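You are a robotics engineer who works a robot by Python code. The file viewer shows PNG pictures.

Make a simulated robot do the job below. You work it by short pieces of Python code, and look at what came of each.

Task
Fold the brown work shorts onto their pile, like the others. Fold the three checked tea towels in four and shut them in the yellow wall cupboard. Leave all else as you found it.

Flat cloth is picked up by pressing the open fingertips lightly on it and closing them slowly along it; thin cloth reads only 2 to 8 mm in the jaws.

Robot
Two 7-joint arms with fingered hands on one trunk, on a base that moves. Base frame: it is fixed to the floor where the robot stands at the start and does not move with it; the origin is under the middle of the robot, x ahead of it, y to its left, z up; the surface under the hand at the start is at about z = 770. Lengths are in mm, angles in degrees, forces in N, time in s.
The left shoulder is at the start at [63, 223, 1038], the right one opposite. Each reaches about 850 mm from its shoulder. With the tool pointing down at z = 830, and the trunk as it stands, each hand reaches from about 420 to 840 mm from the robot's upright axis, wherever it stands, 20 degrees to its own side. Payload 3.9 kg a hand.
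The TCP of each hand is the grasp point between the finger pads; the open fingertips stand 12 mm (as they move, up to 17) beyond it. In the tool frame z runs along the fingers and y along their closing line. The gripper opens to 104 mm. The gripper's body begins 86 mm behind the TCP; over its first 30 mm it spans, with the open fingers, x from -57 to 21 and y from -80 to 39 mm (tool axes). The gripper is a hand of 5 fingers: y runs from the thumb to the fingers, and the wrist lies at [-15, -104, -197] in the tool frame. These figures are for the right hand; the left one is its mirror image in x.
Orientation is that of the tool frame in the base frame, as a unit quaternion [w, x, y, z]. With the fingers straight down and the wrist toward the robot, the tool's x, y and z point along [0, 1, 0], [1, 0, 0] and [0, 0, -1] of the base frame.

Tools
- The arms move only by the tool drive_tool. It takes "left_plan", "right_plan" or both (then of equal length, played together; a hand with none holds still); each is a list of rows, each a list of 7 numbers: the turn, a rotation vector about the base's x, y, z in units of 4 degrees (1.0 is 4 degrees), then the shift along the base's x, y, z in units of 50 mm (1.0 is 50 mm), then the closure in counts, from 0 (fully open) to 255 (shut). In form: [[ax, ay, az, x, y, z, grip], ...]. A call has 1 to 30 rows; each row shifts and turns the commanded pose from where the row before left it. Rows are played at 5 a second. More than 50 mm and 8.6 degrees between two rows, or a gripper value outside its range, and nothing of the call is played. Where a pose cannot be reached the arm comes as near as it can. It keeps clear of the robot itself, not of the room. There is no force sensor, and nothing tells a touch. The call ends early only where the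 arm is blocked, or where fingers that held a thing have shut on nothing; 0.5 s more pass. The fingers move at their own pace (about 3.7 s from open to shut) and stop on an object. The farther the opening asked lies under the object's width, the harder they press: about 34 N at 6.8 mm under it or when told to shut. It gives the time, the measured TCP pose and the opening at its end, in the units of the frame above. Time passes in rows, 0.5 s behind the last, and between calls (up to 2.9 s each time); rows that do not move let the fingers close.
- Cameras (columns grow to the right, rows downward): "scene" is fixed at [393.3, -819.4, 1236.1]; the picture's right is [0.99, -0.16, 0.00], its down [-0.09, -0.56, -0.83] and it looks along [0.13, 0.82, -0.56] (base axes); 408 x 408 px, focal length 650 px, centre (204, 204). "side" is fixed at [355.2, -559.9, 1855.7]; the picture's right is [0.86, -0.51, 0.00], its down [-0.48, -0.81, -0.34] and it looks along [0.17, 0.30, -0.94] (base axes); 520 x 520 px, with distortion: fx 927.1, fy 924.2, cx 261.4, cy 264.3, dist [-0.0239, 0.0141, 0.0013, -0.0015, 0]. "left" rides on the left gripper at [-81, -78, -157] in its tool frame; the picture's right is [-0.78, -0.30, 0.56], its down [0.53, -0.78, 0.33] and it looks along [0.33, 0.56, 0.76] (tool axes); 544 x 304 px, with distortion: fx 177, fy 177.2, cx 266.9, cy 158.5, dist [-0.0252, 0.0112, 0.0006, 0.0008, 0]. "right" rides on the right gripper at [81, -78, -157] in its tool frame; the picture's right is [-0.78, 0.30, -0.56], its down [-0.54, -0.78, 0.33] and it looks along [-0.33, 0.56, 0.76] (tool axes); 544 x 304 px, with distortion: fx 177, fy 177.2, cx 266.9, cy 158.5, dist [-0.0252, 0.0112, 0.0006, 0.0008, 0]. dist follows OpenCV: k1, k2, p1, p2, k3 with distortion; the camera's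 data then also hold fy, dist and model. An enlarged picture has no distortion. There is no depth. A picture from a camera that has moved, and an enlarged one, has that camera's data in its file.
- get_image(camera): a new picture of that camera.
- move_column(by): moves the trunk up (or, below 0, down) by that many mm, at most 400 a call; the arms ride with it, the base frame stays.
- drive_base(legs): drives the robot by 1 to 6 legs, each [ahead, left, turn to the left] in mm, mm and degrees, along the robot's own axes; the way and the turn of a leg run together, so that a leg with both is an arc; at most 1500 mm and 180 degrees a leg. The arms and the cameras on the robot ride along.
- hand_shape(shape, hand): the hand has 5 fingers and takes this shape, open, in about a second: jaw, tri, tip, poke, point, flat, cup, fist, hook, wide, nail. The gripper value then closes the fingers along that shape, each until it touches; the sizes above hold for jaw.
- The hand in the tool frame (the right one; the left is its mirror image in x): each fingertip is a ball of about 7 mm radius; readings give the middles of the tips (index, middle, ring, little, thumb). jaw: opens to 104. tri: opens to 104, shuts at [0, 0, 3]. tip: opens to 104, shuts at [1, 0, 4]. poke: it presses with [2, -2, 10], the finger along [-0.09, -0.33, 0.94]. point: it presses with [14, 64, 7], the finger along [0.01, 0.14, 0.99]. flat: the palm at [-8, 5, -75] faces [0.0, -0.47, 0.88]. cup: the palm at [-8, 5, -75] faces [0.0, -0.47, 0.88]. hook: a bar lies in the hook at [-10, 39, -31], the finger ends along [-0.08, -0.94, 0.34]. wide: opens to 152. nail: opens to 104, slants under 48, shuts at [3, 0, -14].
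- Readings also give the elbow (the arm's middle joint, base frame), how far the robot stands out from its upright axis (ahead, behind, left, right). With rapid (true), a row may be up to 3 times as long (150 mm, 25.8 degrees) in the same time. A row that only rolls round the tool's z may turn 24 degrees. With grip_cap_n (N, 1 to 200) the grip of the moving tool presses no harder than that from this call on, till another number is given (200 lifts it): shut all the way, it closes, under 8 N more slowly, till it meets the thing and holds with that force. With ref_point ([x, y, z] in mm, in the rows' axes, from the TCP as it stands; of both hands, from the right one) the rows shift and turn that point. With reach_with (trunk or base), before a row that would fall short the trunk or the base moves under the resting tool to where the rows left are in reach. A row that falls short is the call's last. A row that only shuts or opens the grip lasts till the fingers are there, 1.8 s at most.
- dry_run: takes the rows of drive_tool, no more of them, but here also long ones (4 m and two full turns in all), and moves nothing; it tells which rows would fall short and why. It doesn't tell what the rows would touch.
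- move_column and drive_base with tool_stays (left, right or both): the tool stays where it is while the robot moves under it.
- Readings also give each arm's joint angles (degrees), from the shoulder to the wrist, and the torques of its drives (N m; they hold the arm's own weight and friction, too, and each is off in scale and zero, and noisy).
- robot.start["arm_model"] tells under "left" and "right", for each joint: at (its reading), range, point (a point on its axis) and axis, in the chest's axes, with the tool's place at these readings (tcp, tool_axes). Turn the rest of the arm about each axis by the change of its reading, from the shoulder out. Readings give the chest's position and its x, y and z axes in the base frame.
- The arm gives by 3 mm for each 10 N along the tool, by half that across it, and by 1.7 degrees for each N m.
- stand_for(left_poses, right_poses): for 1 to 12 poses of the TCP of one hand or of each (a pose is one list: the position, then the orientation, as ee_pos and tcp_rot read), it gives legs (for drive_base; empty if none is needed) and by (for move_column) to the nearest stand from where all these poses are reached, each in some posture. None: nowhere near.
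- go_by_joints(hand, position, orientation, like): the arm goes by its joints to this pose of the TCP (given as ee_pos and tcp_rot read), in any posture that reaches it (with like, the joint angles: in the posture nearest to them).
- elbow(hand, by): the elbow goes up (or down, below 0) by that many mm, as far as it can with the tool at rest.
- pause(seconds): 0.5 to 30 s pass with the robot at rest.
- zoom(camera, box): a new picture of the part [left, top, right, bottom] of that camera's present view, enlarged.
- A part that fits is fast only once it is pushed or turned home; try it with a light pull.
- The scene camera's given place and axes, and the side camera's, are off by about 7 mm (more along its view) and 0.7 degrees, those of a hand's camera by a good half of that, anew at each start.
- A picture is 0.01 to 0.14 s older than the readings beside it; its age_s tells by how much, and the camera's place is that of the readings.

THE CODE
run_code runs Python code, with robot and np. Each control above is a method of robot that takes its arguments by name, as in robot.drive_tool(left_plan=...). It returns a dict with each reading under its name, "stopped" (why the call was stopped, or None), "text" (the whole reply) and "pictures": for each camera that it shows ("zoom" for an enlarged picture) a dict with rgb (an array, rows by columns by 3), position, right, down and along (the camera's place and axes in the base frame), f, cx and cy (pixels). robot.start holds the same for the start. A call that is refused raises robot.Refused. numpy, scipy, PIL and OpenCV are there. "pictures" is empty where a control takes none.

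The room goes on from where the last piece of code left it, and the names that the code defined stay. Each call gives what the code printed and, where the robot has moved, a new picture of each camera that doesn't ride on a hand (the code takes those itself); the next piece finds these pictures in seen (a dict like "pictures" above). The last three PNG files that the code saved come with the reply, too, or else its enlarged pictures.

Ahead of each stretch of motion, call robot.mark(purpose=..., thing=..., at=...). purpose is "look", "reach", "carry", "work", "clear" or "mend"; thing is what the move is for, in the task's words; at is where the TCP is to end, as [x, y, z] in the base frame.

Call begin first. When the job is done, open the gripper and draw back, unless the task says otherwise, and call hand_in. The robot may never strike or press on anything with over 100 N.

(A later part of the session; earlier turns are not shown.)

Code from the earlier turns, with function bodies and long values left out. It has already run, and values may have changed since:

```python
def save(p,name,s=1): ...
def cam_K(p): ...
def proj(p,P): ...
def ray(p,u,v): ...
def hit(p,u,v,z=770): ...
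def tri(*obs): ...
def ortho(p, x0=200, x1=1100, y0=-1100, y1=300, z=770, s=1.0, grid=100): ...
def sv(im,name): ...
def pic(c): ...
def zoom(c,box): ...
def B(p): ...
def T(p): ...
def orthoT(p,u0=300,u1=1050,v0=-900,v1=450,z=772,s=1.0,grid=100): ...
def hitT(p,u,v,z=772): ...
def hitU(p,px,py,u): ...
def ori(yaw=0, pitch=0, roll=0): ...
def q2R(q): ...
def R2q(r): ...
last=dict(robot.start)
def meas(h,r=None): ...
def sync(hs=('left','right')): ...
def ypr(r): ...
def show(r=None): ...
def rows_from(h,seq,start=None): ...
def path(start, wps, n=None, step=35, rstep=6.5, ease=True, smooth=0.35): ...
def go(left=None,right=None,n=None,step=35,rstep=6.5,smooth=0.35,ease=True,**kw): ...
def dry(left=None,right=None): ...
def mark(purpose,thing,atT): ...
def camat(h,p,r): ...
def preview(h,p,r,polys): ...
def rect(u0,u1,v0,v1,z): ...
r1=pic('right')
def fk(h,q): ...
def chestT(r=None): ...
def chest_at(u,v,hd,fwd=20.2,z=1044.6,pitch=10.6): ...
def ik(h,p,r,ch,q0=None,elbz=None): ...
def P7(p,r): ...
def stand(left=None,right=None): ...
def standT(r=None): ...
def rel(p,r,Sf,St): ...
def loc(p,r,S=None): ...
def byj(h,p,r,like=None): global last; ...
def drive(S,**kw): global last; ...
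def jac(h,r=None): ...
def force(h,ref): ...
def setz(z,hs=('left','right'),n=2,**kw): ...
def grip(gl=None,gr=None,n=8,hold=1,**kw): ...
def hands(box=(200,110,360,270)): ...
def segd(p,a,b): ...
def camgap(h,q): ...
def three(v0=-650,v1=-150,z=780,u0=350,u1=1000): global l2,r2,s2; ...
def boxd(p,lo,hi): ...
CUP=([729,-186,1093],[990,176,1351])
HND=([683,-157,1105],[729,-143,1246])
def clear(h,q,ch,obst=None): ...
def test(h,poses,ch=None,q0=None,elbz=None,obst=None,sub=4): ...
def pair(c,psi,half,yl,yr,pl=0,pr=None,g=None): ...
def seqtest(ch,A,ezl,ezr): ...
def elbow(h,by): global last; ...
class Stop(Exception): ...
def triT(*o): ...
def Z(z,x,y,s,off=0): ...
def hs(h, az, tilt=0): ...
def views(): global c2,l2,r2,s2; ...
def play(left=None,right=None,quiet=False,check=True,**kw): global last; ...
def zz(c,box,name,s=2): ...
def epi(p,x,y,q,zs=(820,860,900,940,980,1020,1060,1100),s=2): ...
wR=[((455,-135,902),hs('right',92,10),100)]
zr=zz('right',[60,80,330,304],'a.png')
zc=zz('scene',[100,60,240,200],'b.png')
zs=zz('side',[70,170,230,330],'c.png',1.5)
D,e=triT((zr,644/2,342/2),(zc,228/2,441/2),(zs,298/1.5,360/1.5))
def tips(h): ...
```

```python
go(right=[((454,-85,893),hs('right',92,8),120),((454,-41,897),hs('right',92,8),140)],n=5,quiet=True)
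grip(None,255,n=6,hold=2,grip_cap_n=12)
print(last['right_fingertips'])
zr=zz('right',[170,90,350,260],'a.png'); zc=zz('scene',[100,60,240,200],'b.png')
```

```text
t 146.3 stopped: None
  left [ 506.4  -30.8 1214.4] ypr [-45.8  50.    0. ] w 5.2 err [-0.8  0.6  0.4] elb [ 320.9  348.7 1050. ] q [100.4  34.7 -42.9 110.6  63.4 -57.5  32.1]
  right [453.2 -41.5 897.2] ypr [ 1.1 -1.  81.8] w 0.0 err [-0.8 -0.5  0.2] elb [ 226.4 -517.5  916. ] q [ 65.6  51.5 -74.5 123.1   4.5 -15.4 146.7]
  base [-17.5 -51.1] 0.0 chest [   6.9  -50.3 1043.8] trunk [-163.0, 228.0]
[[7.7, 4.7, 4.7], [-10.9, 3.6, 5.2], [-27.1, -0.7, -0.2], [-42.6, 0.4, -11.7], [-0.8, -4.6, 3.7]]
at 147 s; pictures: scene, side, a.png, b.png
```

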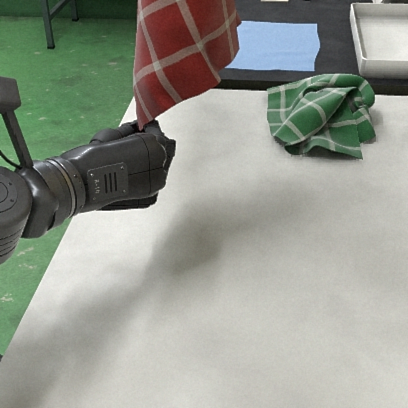

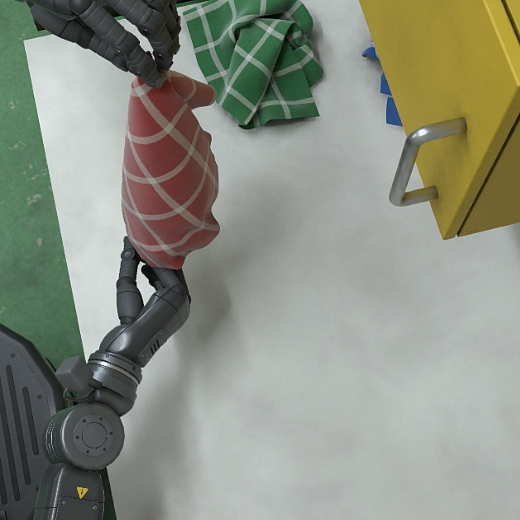

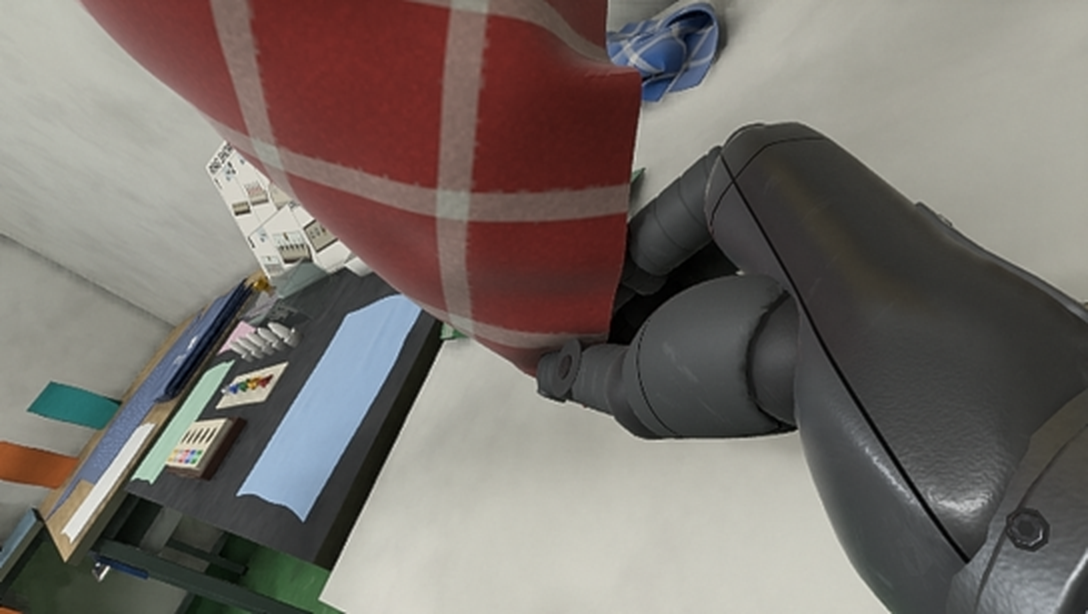

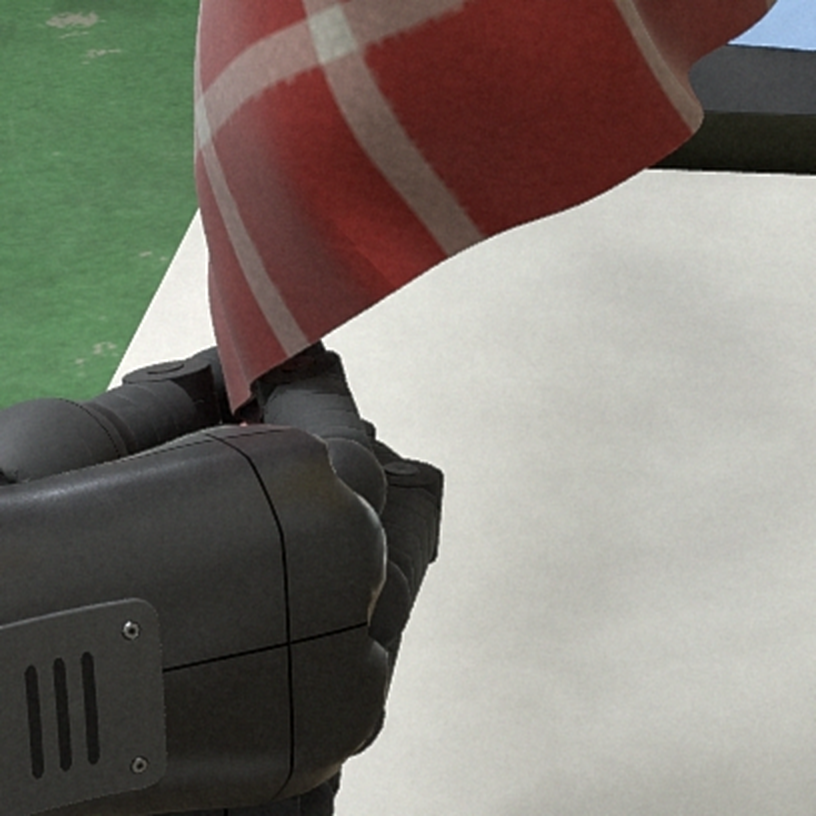

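```python
wR=[((470,-120,1020),ori(40,30,40),None),((500,-120,1190),ori(45,40,0),None)]
wL=[((500,50,1160),ori(-48,45),None),((495,110,1100),ori(-50,40),None)]
test('right',wR); test('left',wL)
mark('work','red tea towel: spread it',(500,-110,1220))
go(left=wL,right=wR)
views()
```

```text
r [ 470. -120. 1020.] e 0.0 q [ 151.   54. -138.  121.   21.    3.  132.] elb [ 189. -527. 1185.] cam 107 cup/table [175 114]
   r [ 500. -120. 1190.] e 8.7 q [ 168.   44. -133.  107.  -36.   13.  170.] elb [ 153. -489. 1258.] cam 107 cup/table [167 293]
   l [ 500.   50. 1160.] e 0.0 q [ 91.  48. -38. 114.  80. -55.  18.] elb [ 271.  412. 1014.] cam 107 cup/table [217 187]
   l [ 495.  110. 1100.] e 0.0 q [ 80.  59. -33. 115.  93. -53.   3.] elb [218. 450. 989.] cam 107 cup/table [216 291]
STOPPED stopped in row 1 (right hand): the arm was blocked; the commanded pose is now the measured one stopped in row 1 (right hand): the arm was blocked; the commanded pose is now the measured one
t 148.0 stopped: stopped in row 1 (right hand): the arm was blocked; the commanded pose is now the measured one
  left [ 506.5  -31.1 1214.2] ypr [-45.8  49.9   0.1] w 5.2 err [  11.5 -141.1  114.2] elb [ 320.9  348.7 1050. ] q [100.4  34.7 -42.9 110.6  63.4 -57.5  32.1]
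  right [454.6 -43.5 898.8] ypr [ 2.  -0.  81.6] w 0.0 err [ -45.4   76.5 -291.2] elb [ 208.5 -506.   874. ] q [ 53.3  48.2 -59.1 123.1  31.1 -18.6 114.5]
  base [-17.6 -51. ] 0.0 chest [   6.8  -50.4 1043.7] trunk [-163.0, 228.0]
Traceback (most recent call last):
  File "code58", line 6, in <module>
    go(left=wL,right=wR)
    ~~^^^^^^^^^^^^^^^^^^
  File "code7", line 68, in go
    return play(**{h:path(cmd[h],w,n,step,rstep,ease,smooth) for h,w in W.items()},**kw)
  File "code52", line 19, in play
    print('STOPPED',last['stopped'],last['text'].split('\n')[-1]); show(); sync(tuple(seqs)); raise Stop()
                                                                                              ^^^^^^^^^^^^
Stop
at 148 s; pictures: scene, side
```

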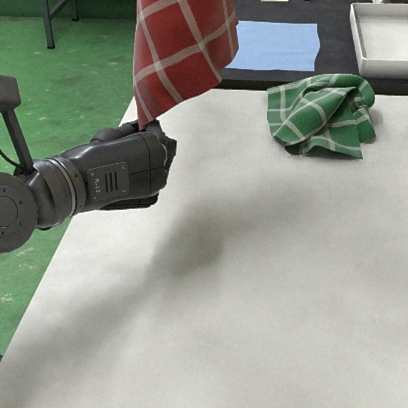

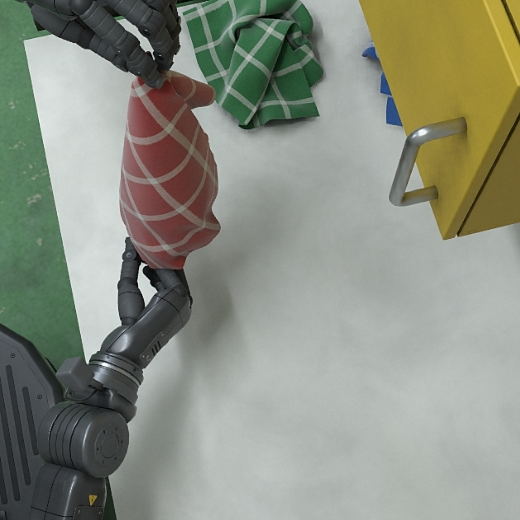

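```python
c50=camat('right',(462,-456.9,802.9),ori(80.2,11.7)); c46=camat('right',(469.5,-496.7,816.5),ori(87.9,24.1,-0.6)); c69=camat('right',(470,-549.4,880.3),ori(62.3,0))
print('steel corner',triT((r1,321/2,554/2),(c50,275/2,251/2),(c46,321/2,205/2),(c69,255/2,239/2)))
print(robot.dry_run(right_plan=[[0,0,0,0,0,1,255]]).keys())
STEEL=([-900,-1100,0],[335,-458,817])
def clear(h,q,ch,obst=None):
    c,Rc=ch; t,Rm,pts=fk(h,q); P=pts@Rc.T+c
    cam=Rc@(t+Rm@np.array([81 if h=='right' else -81,-78,-157]))+c
    hand=Rc@(t+Rm@np.array([-15 if h=='right' else 15,-15,-100]))+c
    S=[(P[3],68),(P[5],55),(cam,28),(hand,55)]+[(P[3]+(P[5]-P[3])*a,48) for a in (.25,.5,.75)]+[(P[1]+(P[3]-P[1])*a,55) for a in (.3,.6)]
    dc=min(boxd(p,*o)-r for p,r in S for o in (obst or [CUP,HND]))
    dt=min(boxd(p,*o)-r for p,r in S for o in [STEEL,([361,-1000,0],[990,345,772]),([380,360,0],[990,1200,820])])
    return round(dc),round(dt)
def column(by,**kw):
    global last
    last=robot.move_column(by=by,**kw)
    if last['stopped']: print(last['text'])
    sync(); show(); c,Rc=chestT(); print('pitch',np.degrees(np.arcsin(-Rc[2,0])))
mark('work','red tea towel: spread it',(455,-43,1030))
column(140,tool_stays='left')
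views()
```

```text
steel corner (array([ 335.3, -459.5,  817.4]), [4.4, 2.8, 2.7, 1.3])
dict_keys(['stopped', 'text', 'every row is in reach', 'right fingertips at the last pose, as now bent (base frame)', 'pictures'])
t 151.6 stopped: None
  left [ 506.2  -30.7 1214.1] ypr [-45.8  50.    0. ] w 5.2 err [0. 0. 0.] elb [ 248.4  372.5 1111. ] q [ 71.3  40.  -49.9 115.   49.1 -39.7  31.3]
  right [ 454.6  -43.3 1038.9] ypr [ 1.7 -0.4 81.5] w 0.0 err [0. 0. 0.] elb [ 166.  -470.4  986. ] q [ 38.1  39.6 -47.5 112.8  59.1 -22.   80.3]
  base [-17.5 -51.1] 0.0 chest [ -39.2  -50.  1189.7] trunk [-303.0, 88.0]
pitch 1.7248634874964335
at 152 s; pictures: scene, side, a.png, b.png
```

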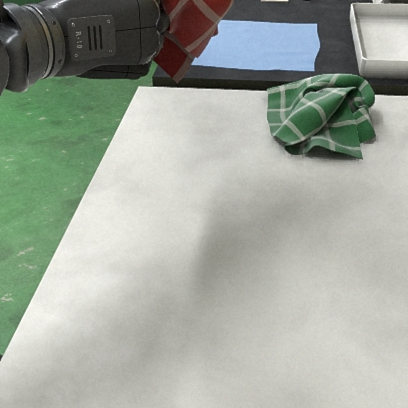

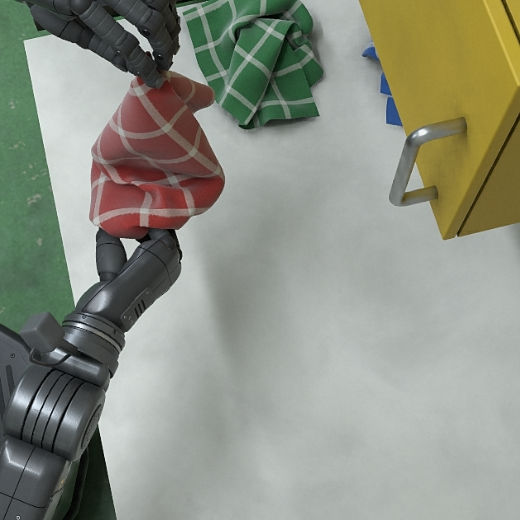

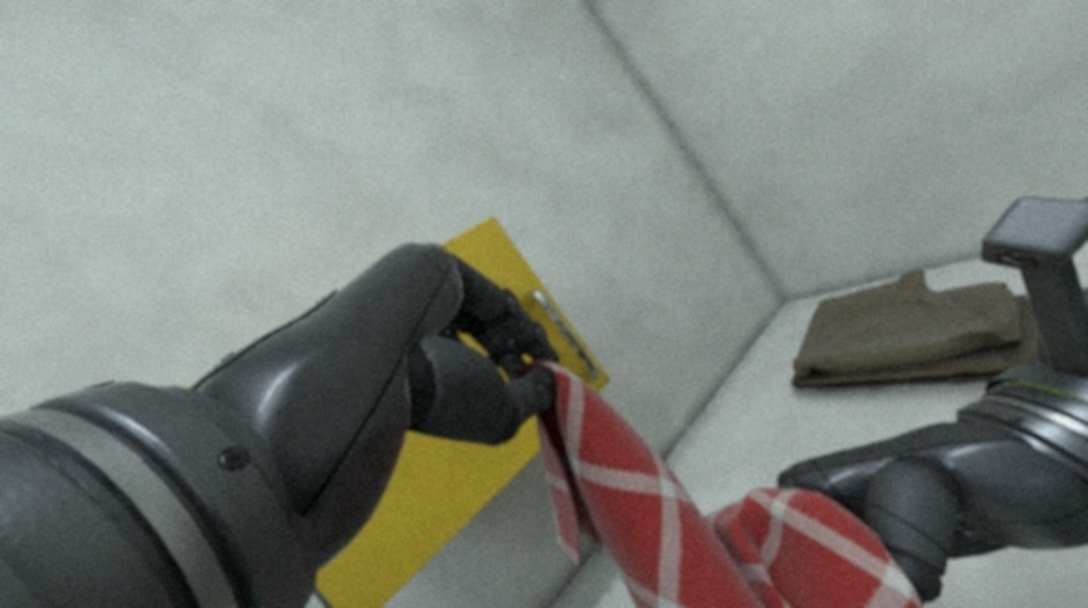

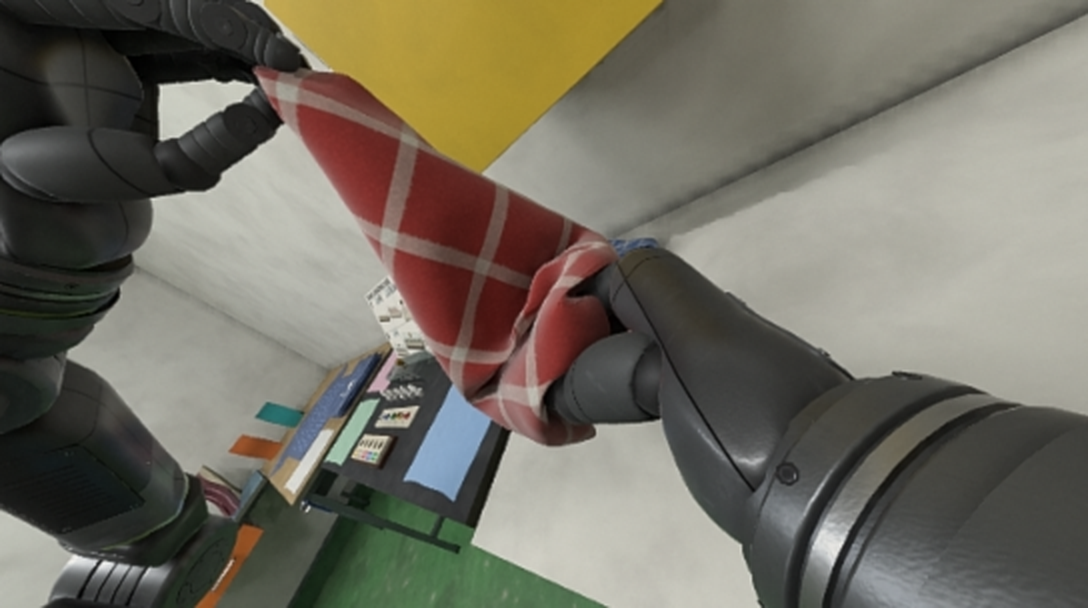

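```python
wR=[((480,-130,1100),ori(40,30,40),None),((500,-130,1200),ori(45,40,0),None)]
wL=[((500,50,1160),ori(-48,45),None),((495,110,1100),ori(-50,40),None)]
test('right',wR); test('left',wL)
go(left=wL,right=wR)
views()
```

```text
r [ 480. -130. 1100.] e 0.0 q [ 59.  52. -49. 110.  87. -37.  32.] elb [ 186. -521. 1087.] cam 107 cup/table [165 138]
   r [ 500. -130. 1200.] e 0.0 q [ 75.  49. -51. 114.  68. -45.  21.] elb [ 219. -510. 1139.] cam 107 cup/table [166 215]
   l [ 500.   50. 1160.] e 0.0 q [ 68.  56. -53. 115.  72. -30.  12.] elb [ 186.  436. 1119.] cam 107 cup/table [217 257]
   l [ 495.  110. 1100.] e 0.0 q [ 60.  63. -51. 112.  97. -28. -16.] elb [ 143.  461. 1114.] cam 107 cup/table [216 295]
t 157.2 stopped: None
  left [ 495.2  109.4 1100.3] ypr [-50.1  40.   -0.2] w 5.2 err [ 0.2 -0.6  0.3] elb [ 140.9  460.1 1117. ] q [ 60.7  63.9 -52.  111.5  98.3 -27.7 -17.1]
  right [ 500.3 -129.3 1200.3] ypr [45.  40.1  0. ] w 0.0 err [0.3 0.7 0.3] elb [ 216.6 -516.2 1152. ] q [ 79.1  50.8 -55.2 114.2  68.1 -42.1  22.8]
  base [-17.5 -51.1] 0.0 chest [ -39.   -49.6 1188.8] trunk [-303.0, 88.0]
at 158 s; pictures: scene, side, a.png, b.png
```

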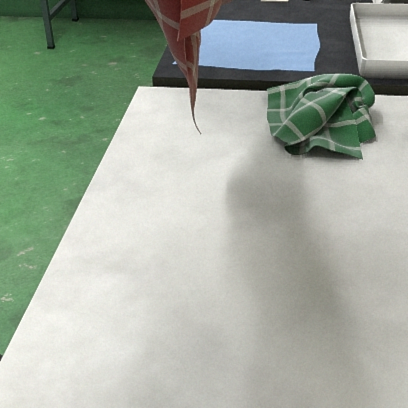

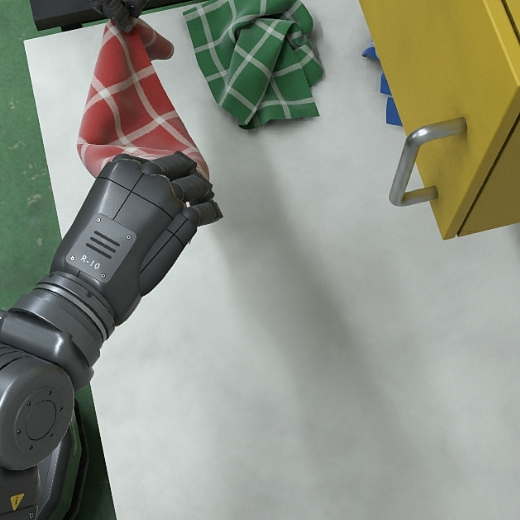

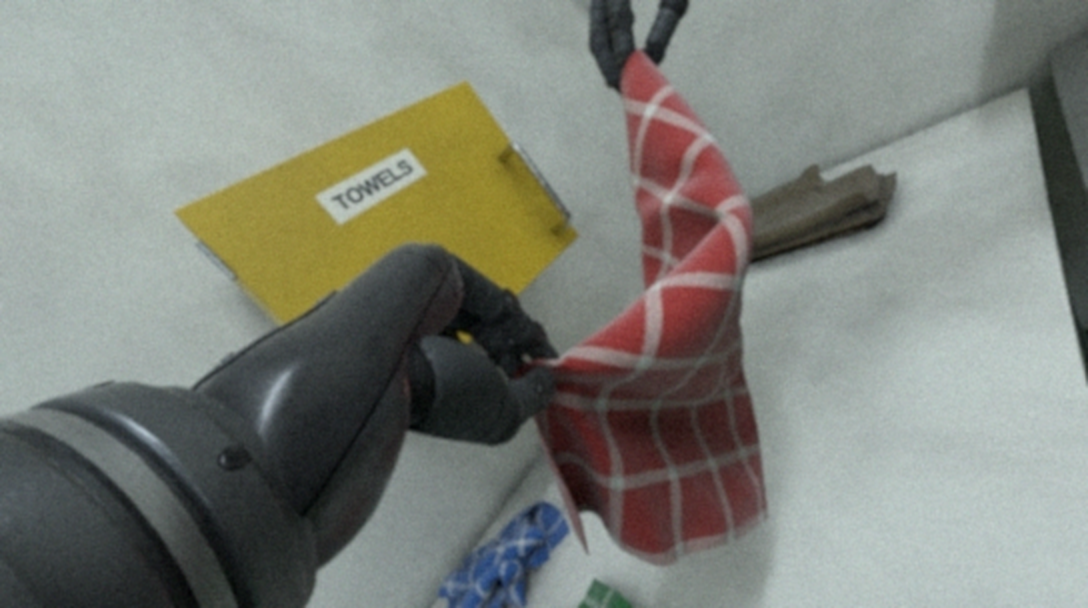

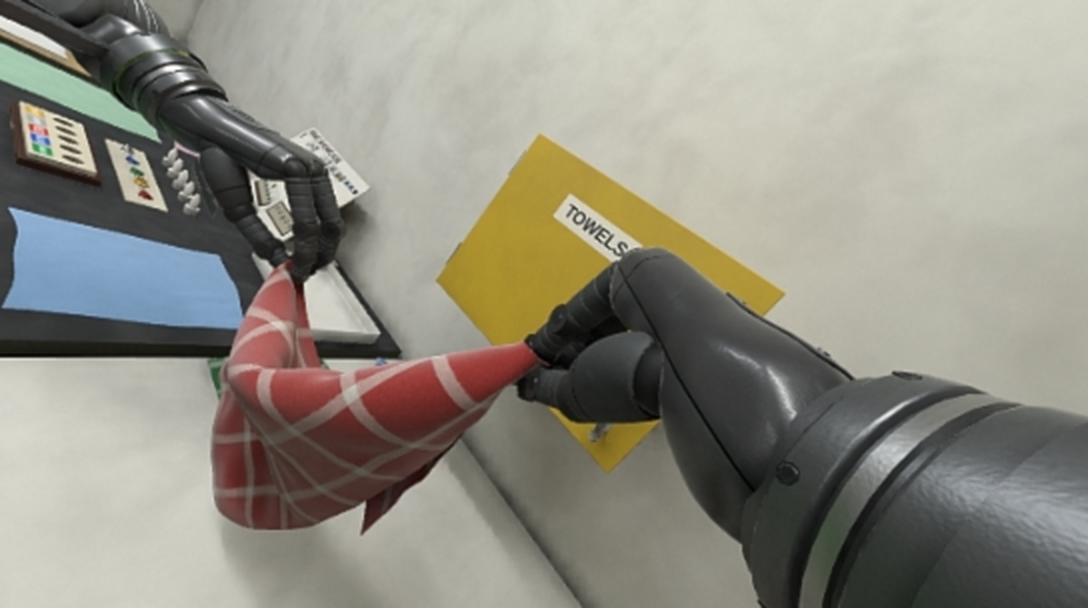

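```python
wR=[((500,-60,1225),ori(45,40,0),None)]
wL=[((495,0,985),ori(-55,35,-10),None)]
test('right',wR); test('left',wL+[((470,150,950),hs('left',-80,15))])
go(left=wL,right=wR,quiet=True)
grip(190,None,n=2,hold=1,quiet=True)
mark('clear','red tea towel',(470,150,950))
go(left=[((485,70,975),ori(-55,32,-25),130),((470,150,950),hs('left',-80,15),100)])
views()
```

```text
r [ 500.  -60. 1225.] e 0.0 q [ 84.  39. -57. 112.  59. -49.  32.] elb [ 264. -463. 1164.] cam 107 cup/table [174 269]
   l [495.   0. 985.] e 0.0 q [ 57.  47. -62. 104.  86. -25.  -9.] elb [ 200.  401. 1058.] cam 107 cup/table [199 223]
   l [470. 150. 950.] e 0.0 q [ 21.  62. -38. 105. 130. -12.   9.] elb [  68.  460. 1039.] cam 107 cup/table [207 122]
t 165.7 stopped: None
  left [470.2 148.3 951.2] ypr [  9.9  -0.1 -74.9] w 64.2 err [ 0.2 -1.7  1.2] elb [  73.3  463.5 1054. ] q [ 25.1  64.7 -44.4 105.1 142.7  -9.8  -1.6]
  right [ 499.9  -58.4 1225.5] ypr [45.  40.1  0.1] w 0.0 err [-0.1  1.6  0.5] elb [ 265.9 -463.4 1163. ] q [ 83.8  38.3 -56.5 111.7  58.2 -49.7  32.7]
  base [-17.5 -51.1] 0.0 chest [ -39.2  -49.  1188.8] trunk [-303.0, 88.0]
at 166 s; pictures: scene, side, a.png, b.png
```

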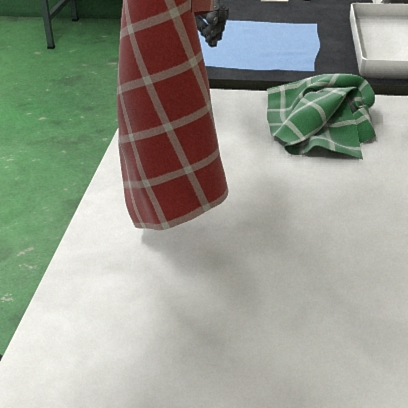

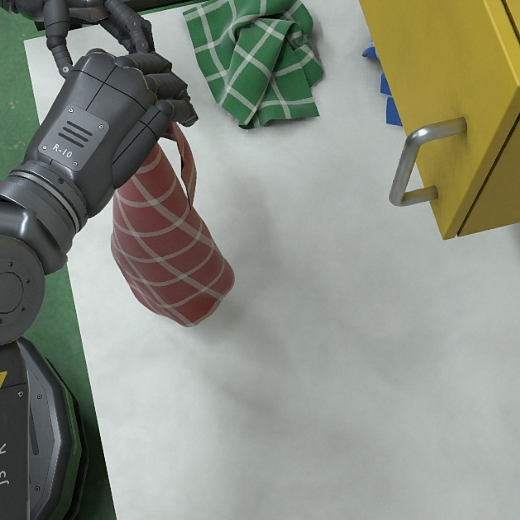

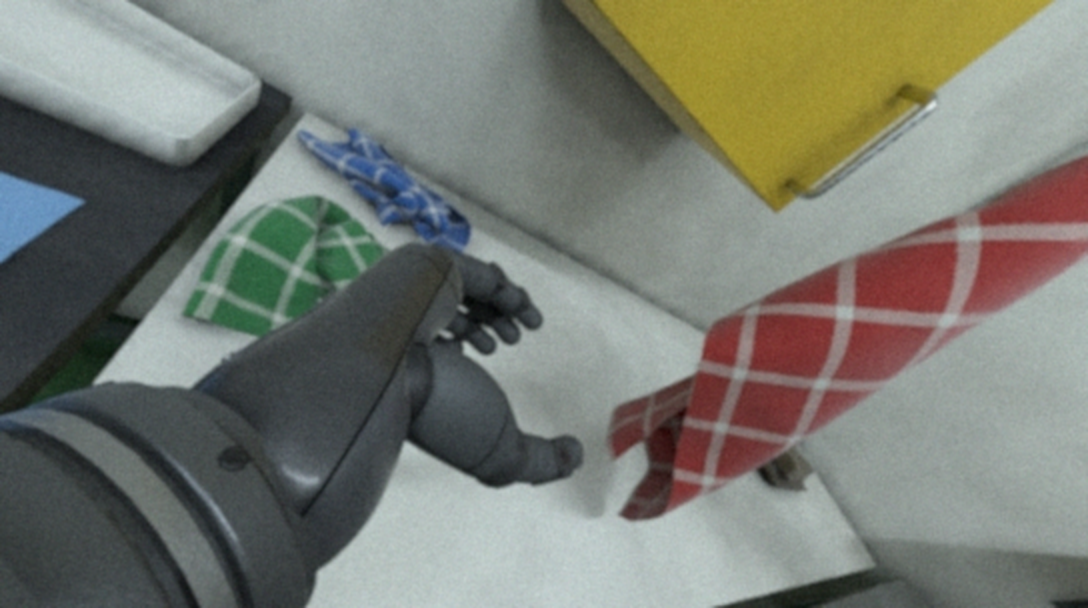

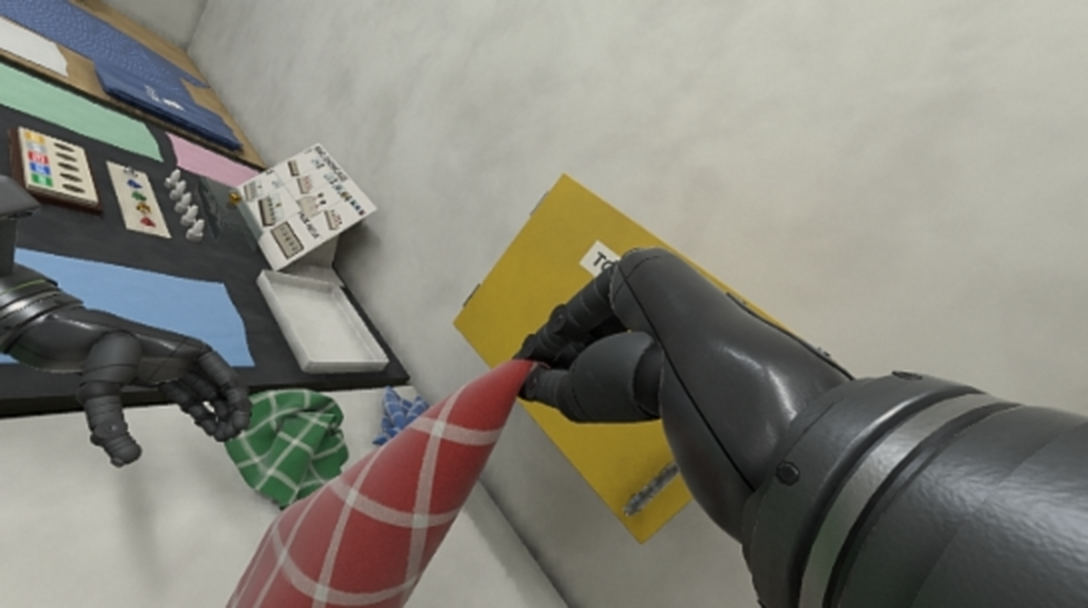

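```python
zl=zz('left',[270,90,500,280],'a.png'); zs=zz('side',[100,90,260,330],'b.png',1.6); zc=zz('scene',[110,0,250,240],'c.png')
```

```text
at 170 s; pictures: a.png, b.png, c.png
```

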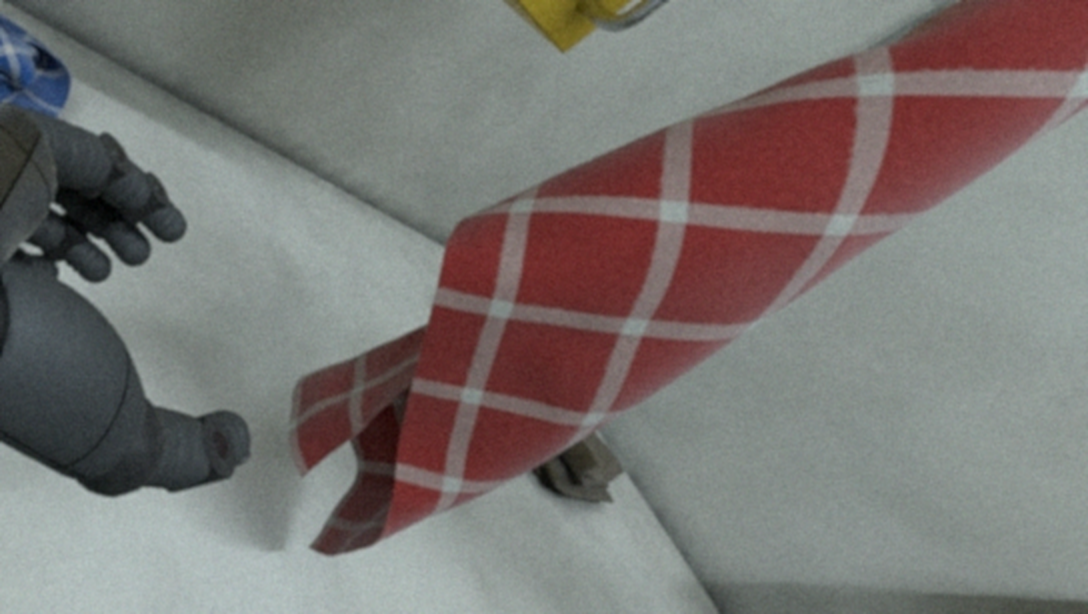

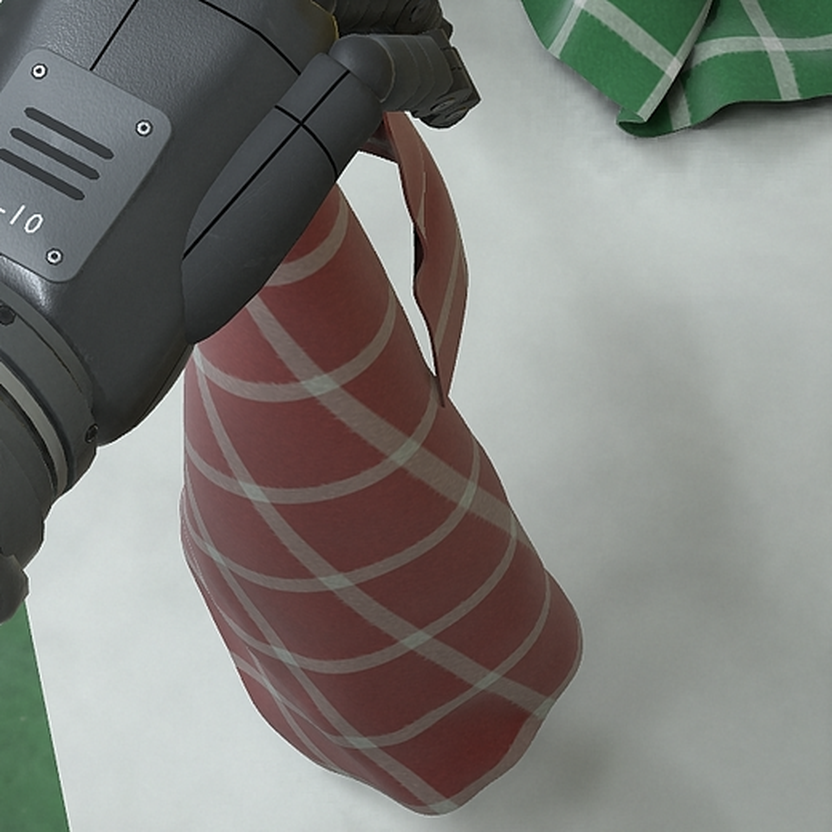

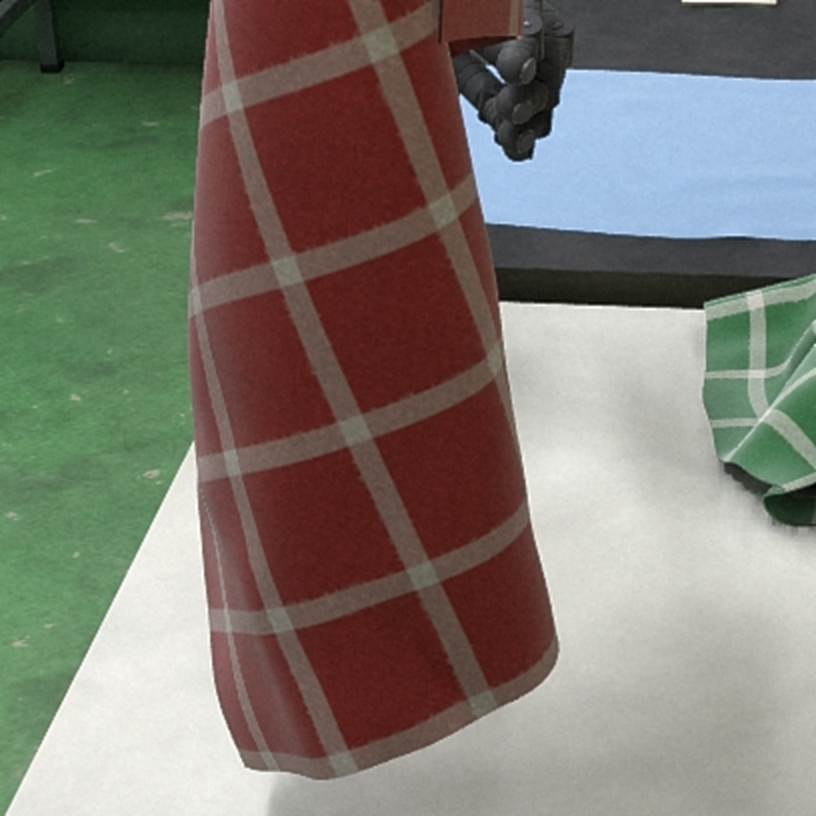

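```python
print('C',triT((zs,444/1.6,405/1.6),(zc,441/2,41/2)))
print('curl',triT((zl,462/2,220/2),(zc,520/2,36/2)))
print('bottom',triT((zl,310/2,546/2),(zc,247/2,767/2)))
epi(zl,303,474,zc,zs=(800,820,840,860,880))
epi(zl,303,474,zs,zs=(800,820,840,860,880),s=2)
print('crosses',[triT((zc,a[0]/2,a[1]/2),(zs,b[0]/1.6,b[1]/1.6)) for a,b in [((425,577),(487,684)),((356,430),(335,582)),((286,270),(253,493)),((444,213),(403,452)),((381,46),(322,385)),((278,620),(360,742))]])
```

```text
C (array([ 518.6,  -75.3, 1040.5]), [0.7, 0.7])
curl (array([ 531.1,    6.5, 1015. ]), [2.2, 2.2])
bottom (array([449.9, -87.6, 794.2]), [1.8, 1.8])
[(800, 366, 779, 494, -97), (820, 351, 682, 485, -70), (840, 336, 589, 476, -44), (860, 321, 499, 467, -17), (880, 307, 411, 458, 10)]
[(800, 554, 944, 494, -97), (820, 494, 840, 485, -70), (840, 434, 735, 476, -44), (860, 372, 627, 467, -17), (880, 309, 517, 458, 10)]
crosses [(array([ 514.9, -103.6,  883.6]), [1.4, 1.4]), (array([481.9, -67.1, 912.5]), [7.7, 7.7]), (array([462. , -51.7, 959. ]), [4.6, 4.6]), (array([510.8, -60.2, 983.2]), [6.6, 6.6]), (array([ 492.5,  -55.2, 1031.1]), [6.4, 6.4]), (array([ 469.9, -107.1,  866.9]), [0.4, 0.4])]
at 170 s; pictures: none, as the robot has not moved
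```

```python
for p,y,pt,rl in [((500,-60,1225),-15,0,0),((500,-100,1225),-30,20,0),((520,-100,1225),-45,20,0),((520,-100,1225),-30,10,-20),((520,-150,1225),-60,10,-20),((500,-60,1225),120,40,0),((500,-60,1225),130,80,0),((500,-60,1225),60,90,0)]:
    print(y,pt,rl,end=''); test('right',[(p,ori(y,pt,rl))],sub=8)
```

```text
-15 0 0   r [ 500.  -60. 1225.] e 0.0 q [ 106.    9.  -66.   79.   61. -112.   74.] elb [ 314. -302. 1280.] cam 107 cup/table [173 293]
-30 20 0   r [ 500. -100. 1225.] e 0.0 q [ 117.   13.  -86.   93.   58. -113.   96.] elb [ 293. -324. 1327.] cam 107 cup/table [185 285]
-45 20 0   r [ 520. -100. 1225.] e 0.0 q [ 123.    4.  -98.   78.   67. -113.  104.] elb [ 282. -275. 1357.] cam 107 cup/table [173 284]
-30 10 -20   r [ 520. -100. 1225.] e 0.0 q [ 121.    1.  -95.   67.   69. -113.   73.] elb [ 287. -257. 1346.] cam 107 cup/table [155 296]
-60 10 -20   r [ 520. -150. 1225.] e 0.0 q [ 130.   -9. -128.   47.   99. -113.   84.] elb [ 261. -204. 1376.] cam 107 cup/table [125 296]
120 40 0   r [ 500.  -60. 1225.] e 0.0 q [  97.    2.  -42.   16.  127. -113.  -77.] elb [ 325. -267. 1233.] cam 20 cup/table [ 63 246]
130 80 0   r [ 500.  -60. 1225.] e 14.5 q [  84.   -0.  -41.   13.  162. -113.  -73.] elb [ 326. -255. 1160.] cam 26 cup/table [ 31 185]
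60 90 0   r [ 500.  -60. 1225.] e 0.0 q [ 52.  36. -48. 104.  38.  19.  28.] elb [ 220. -450. 1025.] cam 107 cup/table [165 140]
at 170 s; pictures: none, as the robot has not moved
```

```python
for p,y,pt in [((470,-110,1210),-20,-30),((440,-130,1210),-20,-30),((440,-130,1210),-40,-30),((440,-130,1210),-20,-10)]:
    print(y,pt,end=''); test('right',[(p,ori(y,pt))],sub=10)
    dry(right=[(p,ori(y,pt))])
```

```text
-20 -30   r [ 470. -110. 1210.] e 0.0 q [ 111.   16.  -76.   66.   93. -113.   72.] elb [ 300. -339. 1302.] cam 107 cup/table [137 295]
every row is in reach
right fingertips at the last pose, as now bent (base frame): [[426.0, -229.0, 1204.0], [415.0, -245.0, 1205.0], [404.0, -257.0, 1211.0], [401.0, -274.0, 1220.0], [416.0, -233.0, 1209.0]]
-20 -30   r [ 440. -130. 1210.] e 0.0 q [ 112.   22.  -76.   76.   98. -113.   77.] elb [ 289. -374. 1303.] cam 107 cup/table [166 295]
every row is in reach
right fingertips at the last pose, as now bent (base frame): [[392.0, -240.0, 1204.0], [380.0, -255.0, 1205.0], [370.0, -268.0, 1211.0], [367.0, -285.0, 1220.0], [381.0, -244.0, 1209.0]]
-40 -30   r [ 440. -130. 1210.] e 0.0 q [ 115.   23.  -80.   78.  101. -113.   98.] elb [ 283. -379. 1314.] cam 107 cup/table [177 293]
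every row is in reach
right fingertips at the last pose, as now bent (base frame): [[394.0, -243.0, 1204.0], [378.0, -253.0, 1205.0], [363.0, -261.0, 1211.0], [355.0, -276.0, 1220.0], [382.0, -242.0, 1209.0]]
-20 -10   r [ 440. -130. 1210.] e 0.0 q [ 112.   24.  -73.   93.   82. -113.   85.] elb [ 287. -384. 1299.] cam 107 cup/table [184 290]
every row is in reach
right fingertips at the last pose, as now bent (base frame): [[394.0, -242.0, 1205.0], [382.0, -256.0, 1206.0], [370.0, -268.0, 1211.0], [364.0, -283.0, 1222.0], [382.0, -244.0, 1207.0]]
at 170 s; pictures: scene, side
```

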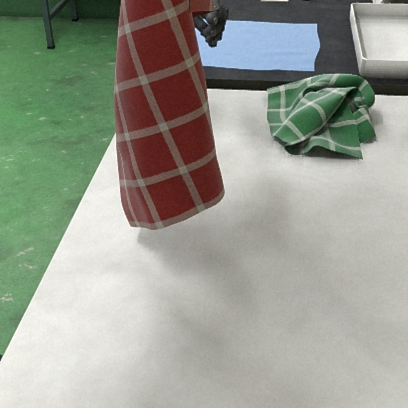

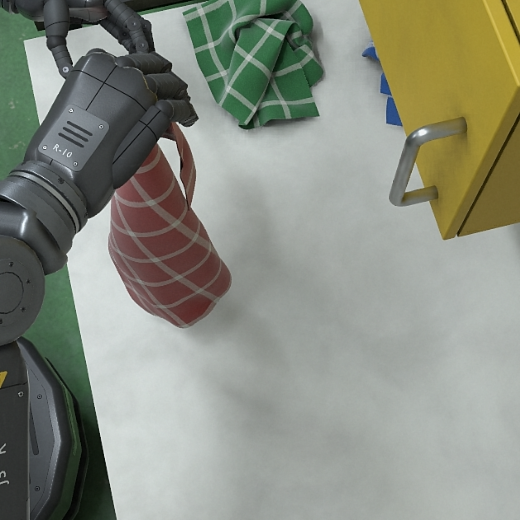

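```python
mark('work','red tea towel: turn a corner to the left hand',(470,-90,1215))
go(right=[((470,-90,1215),ori(-25,-22),None)],rstep=6)
views()
zl=zz('left',[270,90,500,280],'a.png'); zs=zz('side',[70,110,260,330],'c.png',1.6)
```

```text
t 174.6 stopped: None
  left [470.2 148.6 951. ] ypr [ 10.   -0.  -74.8] w 64.2 err [ 0.2 -1.4  1. ] elb [  73.3  463.5 1054. ] q [ 25.4  64.9 -44.6 105.3 142.7  -9.6  -1.4]
  right [ 470.6  -89.6 1214.7] ypr [-24.8 -22.    0.1] w 0.0 err [ 0.6  0.4 -0.3] elb [ 287.  -334.5 1334. ] q [ 118.4   14.3  -85.1   70.4   95.9 -106.8   80.8]
  base [-17.5 -51.1] 0.0 chest [ -38.8  -48.4 1188.2] trunk [-303.0, 88.0]
at 176 s; pictures: scene, side, b.png, a.png, c.png
```

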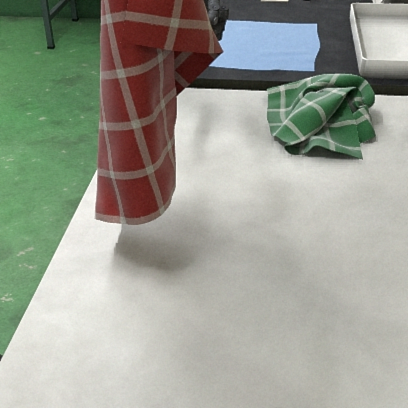

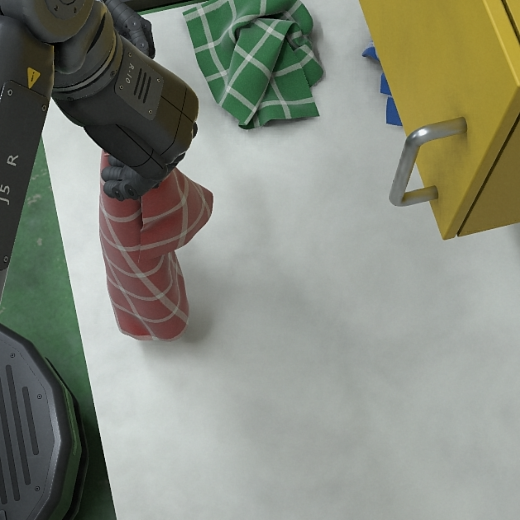

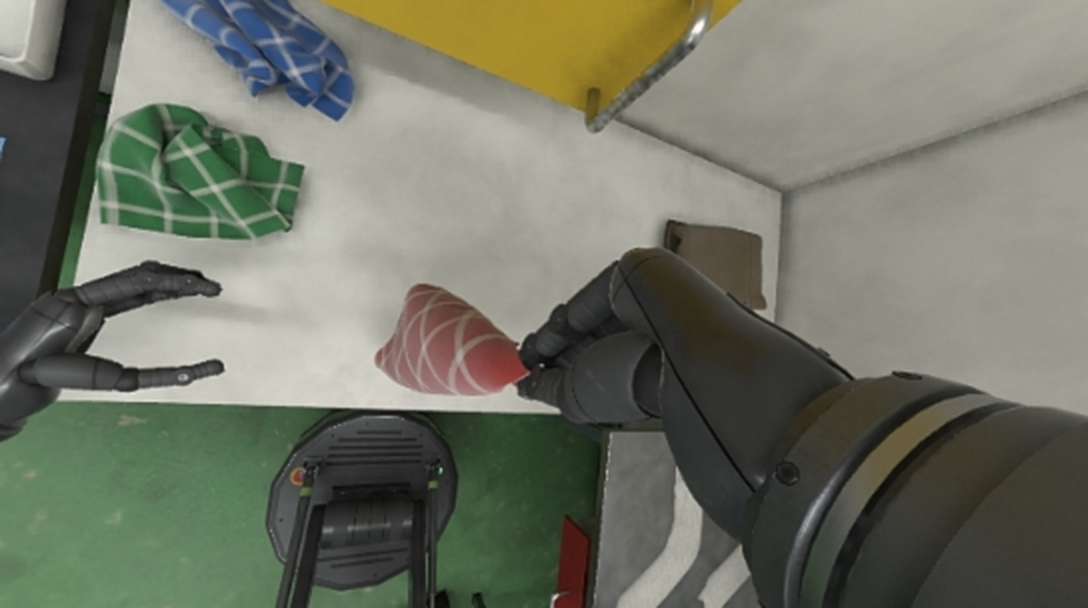

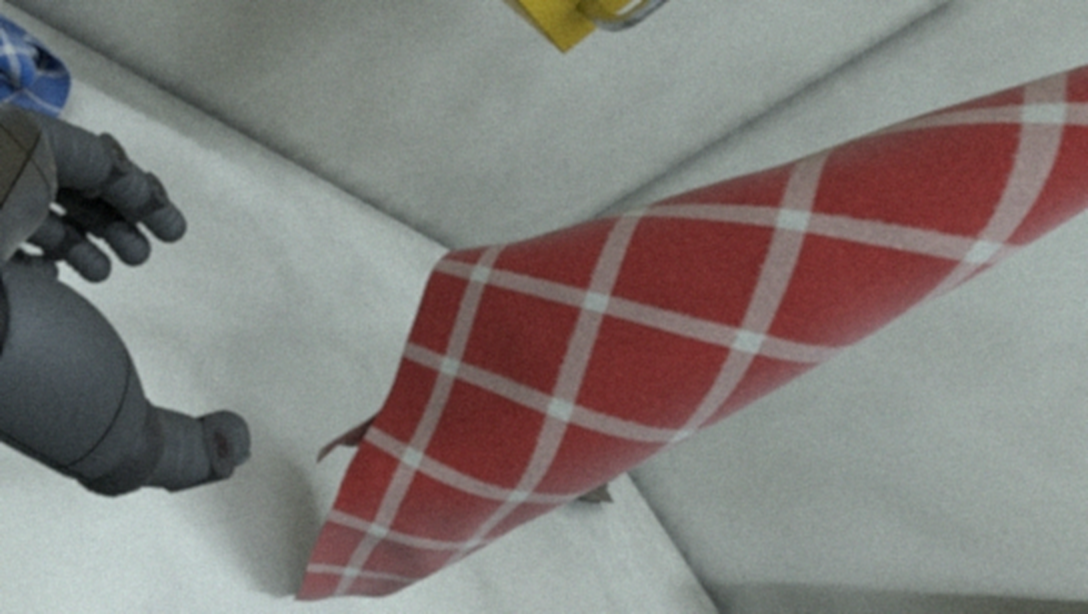

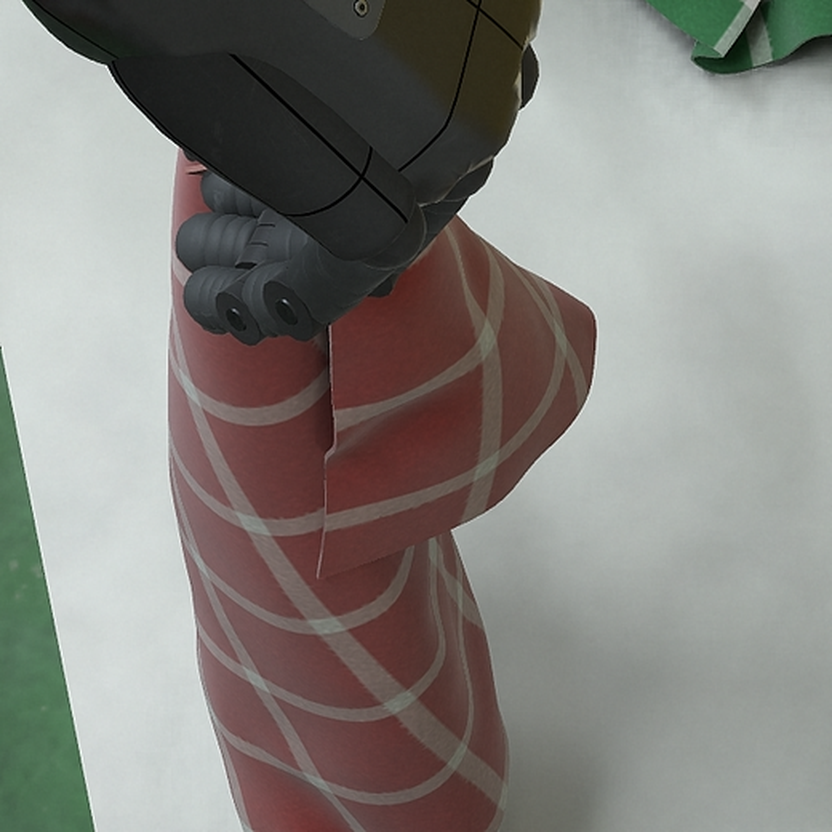

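```python
test('right',[((490,-70,1225),ori(58,45))],sub=10)
go(right=[((490,-70,1225),ori(58,45),None)],rstep=6)
views()
zl=zz('left',[270,90,500,280],'a.png'); zs=zz('side',[90,70,260,330],'b.png',1.6); zc=zz('scene',[110,0,250,240],'c.png')
```

```text
r [ 490.  -70. 1225.] e 0.0 q [ 91.  48. -70. 108.  89. -27.   7.] elb [ 234. -500. 1192.] cam 107 cup/table [164 307]
t 181.1 stopped: None
  left [469.8 148.6 951.3] ypr [ 10.   -0.  -74.8] w 64.2 err [-0.2 -1.4  1.3] elb [  73.1  464.5 1054. ] q [ 25.2  65.  -44.4 105.3 142.8  -9.7  -1.4]
  right [ 489.8  -69.9 1225.3] ypr [57.9 44.7 -0.1] w 0.0 err [-0.2  0.1  0.3] elb [ 233.  -504.2 1203. ] q [ 94.2  48.  -73.6 108.2  89.2 -25.1   7.9]
  base [-17.5 -51.1] 0.0 chest [ -39.1  -49.3 1187.5] trunk [-303.0, 88.0]
at 183 s; pictures: scene, side, a.png, b.png, c.png
```

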